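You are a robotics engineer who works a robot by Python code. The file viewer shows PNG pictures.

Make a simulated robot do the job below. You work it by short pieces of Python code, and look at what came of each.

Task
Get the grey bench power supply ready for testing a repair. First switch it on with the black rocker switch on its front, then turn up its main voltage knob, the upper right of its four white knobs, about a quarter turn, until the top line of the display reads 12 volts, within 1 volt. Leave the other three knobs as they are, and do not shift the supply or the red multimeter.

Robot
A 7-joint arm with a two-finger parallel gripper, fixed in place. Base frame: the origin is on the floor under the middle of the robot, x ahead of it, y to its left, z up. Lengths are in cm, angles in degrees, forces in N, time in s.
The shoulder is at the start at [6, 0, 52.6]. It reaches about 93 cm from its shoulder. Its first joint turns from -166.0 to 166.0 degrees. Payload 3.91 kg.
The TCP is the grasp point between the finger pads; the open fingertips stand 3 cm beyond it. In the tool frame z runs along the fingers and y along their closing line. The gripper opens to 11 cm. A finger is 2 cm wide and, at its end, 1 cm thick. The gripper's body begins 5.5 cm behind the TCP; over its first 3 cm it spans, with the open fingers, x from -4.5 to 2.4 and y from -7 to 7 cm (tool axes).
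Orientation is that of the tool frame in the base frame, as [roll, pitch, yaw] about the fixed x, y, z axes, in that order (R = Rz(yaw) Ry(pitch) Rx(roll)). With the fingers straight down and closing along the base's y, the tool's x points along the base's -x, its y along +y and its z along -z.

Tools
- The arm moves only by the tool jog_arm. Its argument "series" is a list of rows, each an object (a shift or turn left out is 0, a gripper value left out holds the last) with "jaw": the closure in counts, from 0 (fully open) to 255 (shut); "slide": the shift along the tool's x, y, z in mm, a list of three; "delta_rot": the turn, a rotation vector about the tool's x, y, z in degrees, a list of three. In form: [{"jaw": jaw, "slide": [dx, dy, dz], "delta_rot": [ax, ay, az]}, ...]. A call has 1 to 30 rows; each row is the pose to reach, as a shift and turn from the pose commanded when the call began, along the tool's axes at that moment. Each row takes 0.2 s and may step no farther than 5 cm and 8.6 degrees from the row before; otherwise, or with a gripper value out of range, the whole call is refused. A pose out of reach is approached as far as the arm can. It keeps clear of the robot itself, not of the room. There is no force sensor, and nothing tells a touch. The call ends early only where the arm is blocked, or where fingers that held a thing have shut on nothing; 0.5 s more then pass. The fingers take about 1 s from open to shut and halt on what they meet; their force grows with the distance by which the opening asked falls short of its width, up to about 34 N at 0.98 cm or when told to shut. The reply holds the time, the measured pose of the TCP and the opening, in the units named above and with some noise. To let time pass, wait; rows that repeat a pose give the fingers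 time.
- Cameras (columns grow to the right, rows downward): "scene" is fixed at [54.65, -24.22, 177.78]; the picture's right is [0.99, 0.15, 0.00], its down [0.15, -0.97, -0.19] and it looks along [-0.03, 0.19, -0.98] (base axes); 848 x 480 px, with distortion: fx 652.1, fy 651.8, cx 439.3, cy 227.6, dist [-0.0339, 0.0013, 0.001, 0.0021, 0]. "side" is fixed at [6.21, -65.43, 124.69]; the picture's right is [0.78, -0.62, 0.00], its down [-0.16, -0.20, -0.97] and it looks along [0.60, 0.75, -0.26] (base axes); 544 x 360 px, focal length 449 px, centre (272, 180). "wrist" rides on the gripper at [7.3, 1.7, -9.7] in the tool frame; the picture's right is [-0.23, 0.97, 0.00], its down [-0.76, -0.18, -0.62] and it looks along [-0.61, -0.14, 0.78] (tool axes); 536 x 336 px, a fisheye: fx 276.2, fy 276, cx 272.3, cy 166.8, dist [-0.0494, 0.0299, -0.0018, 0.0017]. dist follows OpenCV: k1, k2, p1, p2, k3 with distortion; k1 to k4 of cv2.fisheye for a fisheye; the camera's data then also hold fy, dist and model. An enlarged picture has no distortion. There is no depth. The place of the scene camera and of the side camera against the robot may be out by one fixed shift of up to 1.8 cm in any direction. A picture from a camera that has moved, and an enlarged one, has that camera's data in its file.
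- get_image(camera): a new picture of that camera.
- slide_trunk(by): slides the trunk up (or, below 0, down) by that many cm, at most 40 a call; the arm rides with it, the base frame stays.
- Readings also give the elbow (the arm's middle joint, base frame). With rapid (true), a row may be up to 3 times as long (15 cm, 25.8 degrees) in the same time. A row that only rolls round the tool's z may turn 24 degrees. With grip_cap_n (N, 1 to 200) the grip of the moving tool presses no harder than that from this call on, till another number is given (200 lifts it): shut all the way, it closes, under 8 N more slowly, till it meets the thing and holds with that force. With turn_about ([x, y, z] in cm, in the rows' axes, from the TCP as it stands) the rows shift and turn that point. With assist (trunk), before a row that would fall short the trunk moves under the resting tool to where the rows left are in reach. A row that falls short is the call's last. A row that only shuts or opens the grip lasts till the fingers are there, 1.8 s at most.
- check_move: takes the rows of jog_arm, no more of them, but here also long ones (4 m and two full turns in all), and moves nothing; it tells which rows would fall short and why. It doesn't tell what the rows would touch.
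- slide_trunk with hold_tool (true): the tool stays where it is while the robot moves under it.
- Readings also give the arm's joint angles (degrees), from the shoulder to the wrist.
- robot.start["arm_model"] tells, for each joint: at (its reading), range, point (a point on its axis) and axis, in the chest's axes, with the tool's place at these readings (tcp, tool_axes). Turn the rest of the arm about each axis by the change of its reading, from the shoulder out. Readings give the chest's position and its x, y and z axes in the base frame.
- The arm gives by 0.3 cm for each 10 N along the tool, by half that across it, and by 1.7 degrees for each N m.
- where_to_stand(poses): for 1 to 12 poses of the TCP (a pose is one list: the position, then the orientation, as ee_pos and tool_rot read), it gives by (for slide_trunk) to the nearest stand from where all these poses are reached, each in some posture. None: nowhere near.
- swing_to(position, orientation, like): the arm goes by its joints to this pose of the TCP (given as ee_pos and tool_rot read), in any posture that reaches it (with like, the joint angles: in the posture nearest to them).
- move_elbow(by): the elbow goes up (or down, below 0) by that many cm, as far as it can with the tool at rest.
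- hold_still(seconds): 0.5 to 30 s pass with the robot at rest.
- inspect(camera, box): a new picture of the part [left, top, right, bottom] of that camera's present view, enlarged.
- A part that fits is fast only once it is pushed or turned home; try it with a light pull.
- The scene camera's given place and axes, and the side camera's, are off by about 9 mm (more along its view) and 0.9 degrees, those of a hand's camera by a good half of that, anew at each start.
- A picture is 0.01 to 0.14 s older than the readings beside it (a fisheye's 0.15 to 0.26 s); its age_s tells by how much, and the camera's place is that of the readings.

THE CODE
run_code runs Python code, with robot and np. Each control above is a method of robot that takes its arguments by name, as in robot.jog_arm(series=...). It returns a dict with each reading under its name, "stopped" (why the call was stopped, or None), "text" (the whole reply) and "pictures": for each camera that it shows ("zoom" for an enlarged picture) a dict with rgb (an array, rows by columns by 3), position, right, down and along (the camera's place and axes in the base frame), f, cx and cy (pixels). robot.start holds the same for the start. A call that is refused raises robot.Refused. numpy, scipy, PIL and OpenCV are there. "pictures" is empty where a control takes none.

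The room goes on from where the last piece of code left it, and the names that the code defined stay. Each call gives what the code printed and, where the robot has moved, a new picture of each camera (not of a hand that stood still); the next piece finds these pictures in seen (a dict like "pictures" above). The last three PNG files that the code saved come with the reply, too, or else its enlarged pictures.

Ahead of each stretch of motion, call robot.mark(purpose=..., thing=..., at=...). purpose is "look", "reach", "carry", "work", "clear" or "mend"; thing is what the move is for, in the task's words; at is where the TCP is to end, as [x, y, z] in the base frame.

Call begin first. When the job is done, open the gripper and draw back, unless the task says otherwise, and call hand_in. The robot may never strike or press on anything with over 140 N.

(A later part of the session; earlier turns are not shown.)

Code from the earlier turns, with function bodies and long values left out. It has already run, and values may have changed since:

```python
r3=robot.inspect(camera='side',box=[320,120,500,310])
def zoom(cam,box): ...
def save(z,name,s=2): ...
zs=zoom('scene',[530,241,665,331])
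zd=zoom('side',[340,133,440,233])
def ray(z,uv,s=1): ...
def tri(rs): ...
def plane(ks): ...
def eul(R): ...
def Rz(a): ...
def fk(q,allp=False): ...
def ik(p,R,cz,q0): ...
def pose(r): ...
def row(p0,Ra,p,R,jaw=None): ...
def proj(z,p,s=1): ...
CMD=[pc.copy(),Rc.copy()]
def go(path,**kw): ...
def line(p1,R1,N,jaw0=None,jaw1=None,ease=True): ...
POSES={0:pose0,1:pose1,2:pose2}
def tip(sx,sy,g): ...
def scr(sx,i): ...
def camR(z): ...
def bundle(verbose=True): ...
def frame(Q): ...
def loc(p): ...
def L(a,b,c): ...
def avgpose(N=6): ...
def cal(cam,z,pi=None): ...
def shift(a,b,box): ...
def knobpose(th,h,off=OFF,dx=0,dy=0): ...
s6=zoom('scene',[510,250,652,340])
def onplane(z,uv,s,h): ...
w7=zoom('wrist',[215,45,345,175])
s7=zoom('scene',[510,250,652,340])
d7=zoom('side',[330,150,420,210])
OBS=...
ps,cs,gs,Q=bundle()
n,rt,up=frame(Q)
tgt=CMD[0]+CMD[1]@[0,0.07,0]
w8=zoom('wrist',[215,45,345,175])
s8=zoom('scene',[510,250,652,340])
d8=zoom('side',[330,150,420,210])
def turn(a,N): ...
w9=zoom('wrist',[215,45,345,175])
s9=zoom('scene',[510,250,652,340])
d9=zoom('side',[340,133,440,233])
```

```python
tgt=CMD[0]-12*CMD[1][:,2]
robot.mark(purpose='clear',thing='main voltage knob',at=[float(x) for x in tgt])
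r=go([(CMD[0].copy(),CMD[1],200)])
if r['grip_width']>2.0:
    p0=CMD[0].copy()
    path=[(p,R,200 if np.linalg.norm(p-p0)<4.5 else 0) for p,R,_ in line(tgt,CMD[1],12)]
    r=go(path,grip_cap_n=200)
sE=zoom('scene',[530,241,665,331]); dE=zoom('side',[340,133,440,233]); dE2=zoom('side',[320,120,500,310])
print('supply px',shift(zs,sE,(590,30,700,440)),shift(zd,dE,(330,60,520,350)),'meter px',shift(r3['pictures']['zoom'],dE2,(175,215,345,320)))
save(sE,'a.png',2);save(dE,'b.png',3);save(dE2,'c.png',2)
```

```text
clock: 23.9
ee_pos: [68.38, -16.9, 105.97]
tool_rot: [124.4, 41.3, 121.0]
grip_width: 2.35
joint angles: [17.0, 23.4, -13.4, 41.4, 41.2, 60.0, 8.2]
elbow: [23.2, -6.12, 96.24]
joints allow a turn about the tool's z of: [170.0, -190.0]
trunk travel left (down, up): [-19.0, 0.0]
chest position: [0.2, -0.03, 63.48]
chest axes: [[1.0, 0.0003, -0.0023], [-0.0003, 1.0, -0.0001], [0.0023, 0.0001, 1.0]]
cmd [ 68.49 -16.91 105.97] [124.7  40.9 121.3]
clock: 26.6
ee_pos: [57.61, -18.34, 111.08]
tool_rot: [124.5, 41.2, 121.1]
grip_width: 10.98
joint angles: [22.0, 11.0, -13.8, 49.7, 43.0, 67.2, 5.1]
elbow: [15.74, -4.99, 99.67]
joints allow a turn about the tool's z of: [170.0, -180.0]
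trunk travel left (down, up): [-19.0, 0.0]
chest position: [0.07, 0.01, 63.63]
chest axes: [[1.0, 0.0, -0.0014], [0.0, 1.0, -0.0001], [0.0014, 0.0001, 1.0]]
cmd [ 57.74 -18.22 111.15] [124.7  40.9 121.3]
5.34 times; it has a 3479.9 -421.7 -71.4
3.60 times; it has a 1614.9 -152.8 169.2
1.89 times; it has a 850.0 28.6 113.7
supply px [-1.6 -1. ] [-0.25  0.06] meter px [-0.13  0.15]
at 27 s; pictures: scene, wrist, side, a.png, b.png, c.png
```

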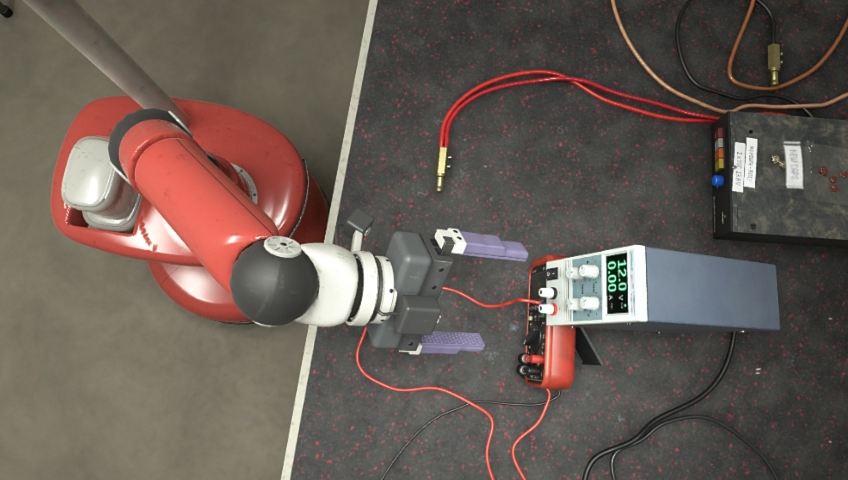

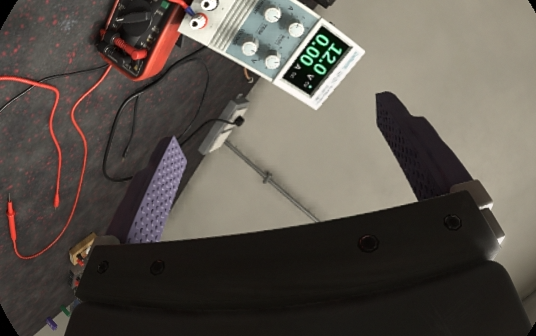

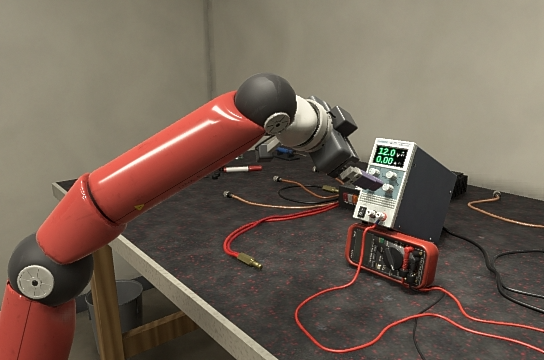

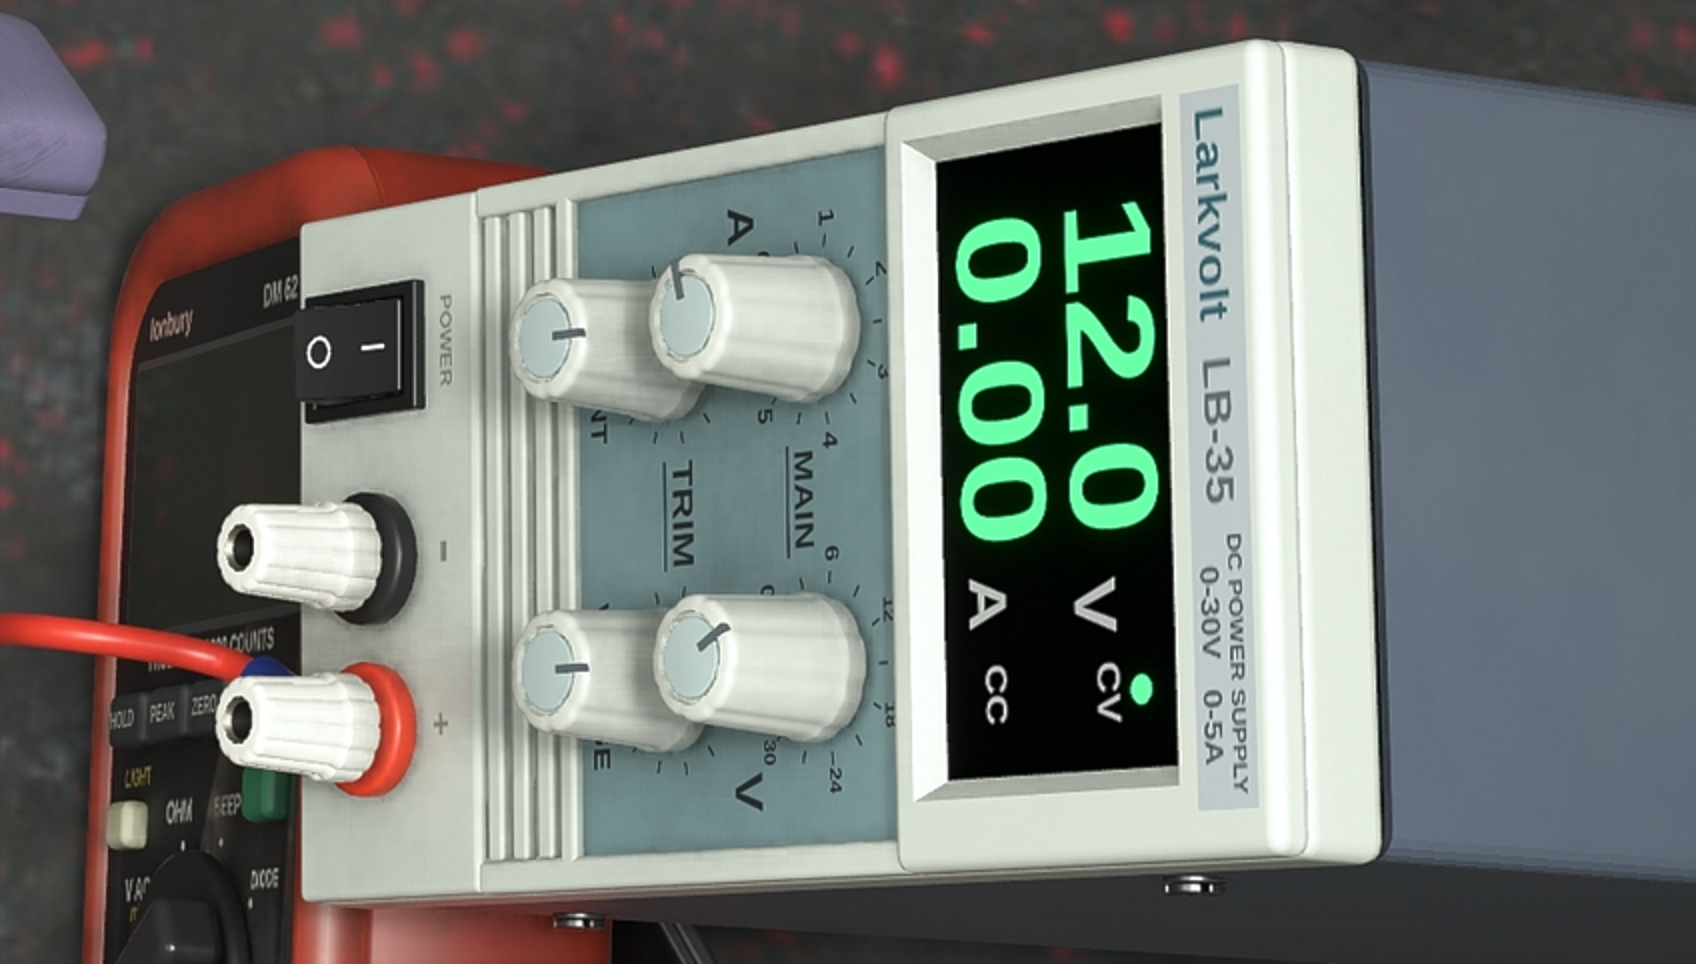

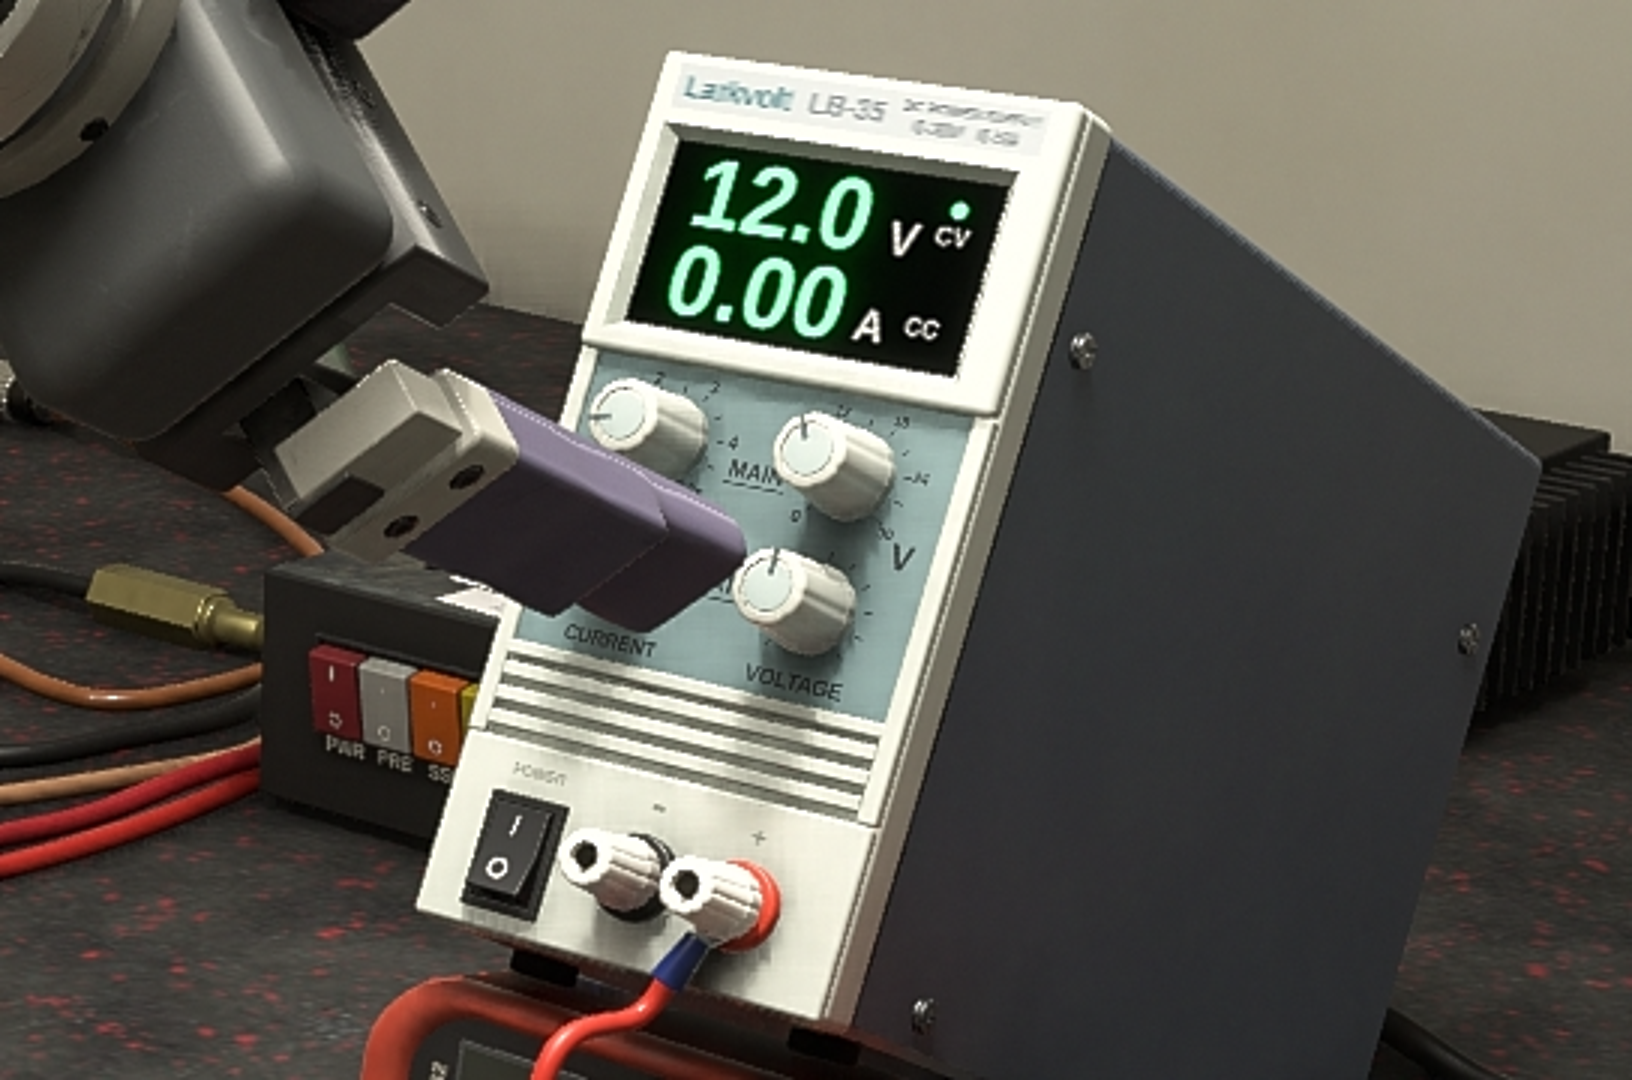

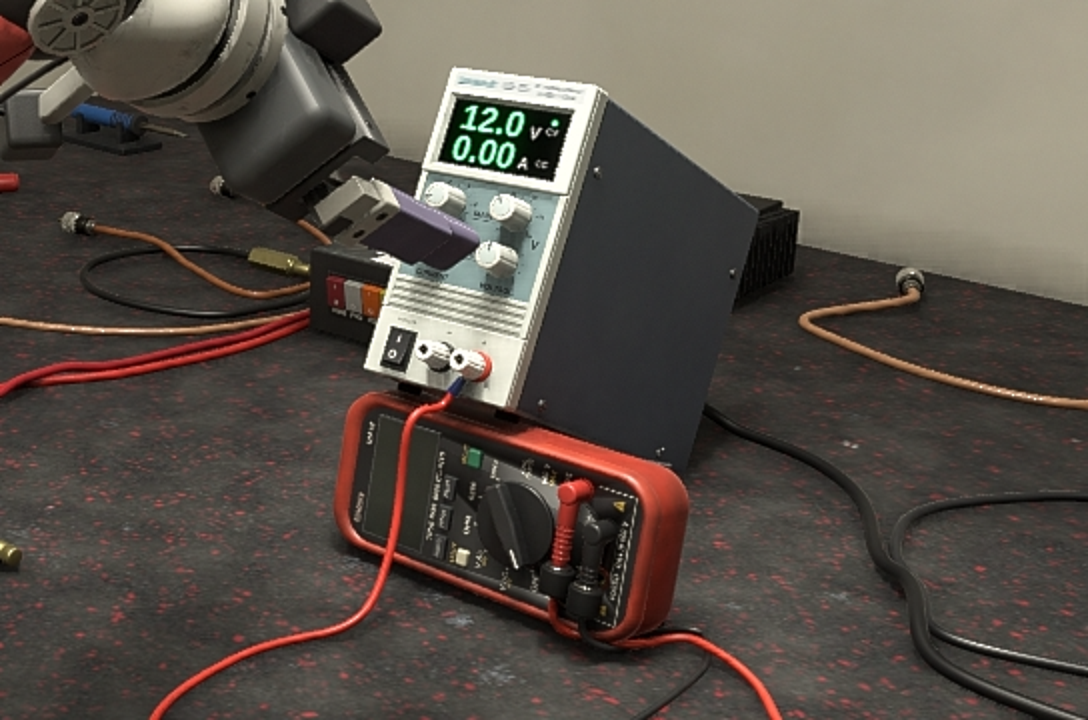

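Request:
hand_in()

```text
Handed in.
```

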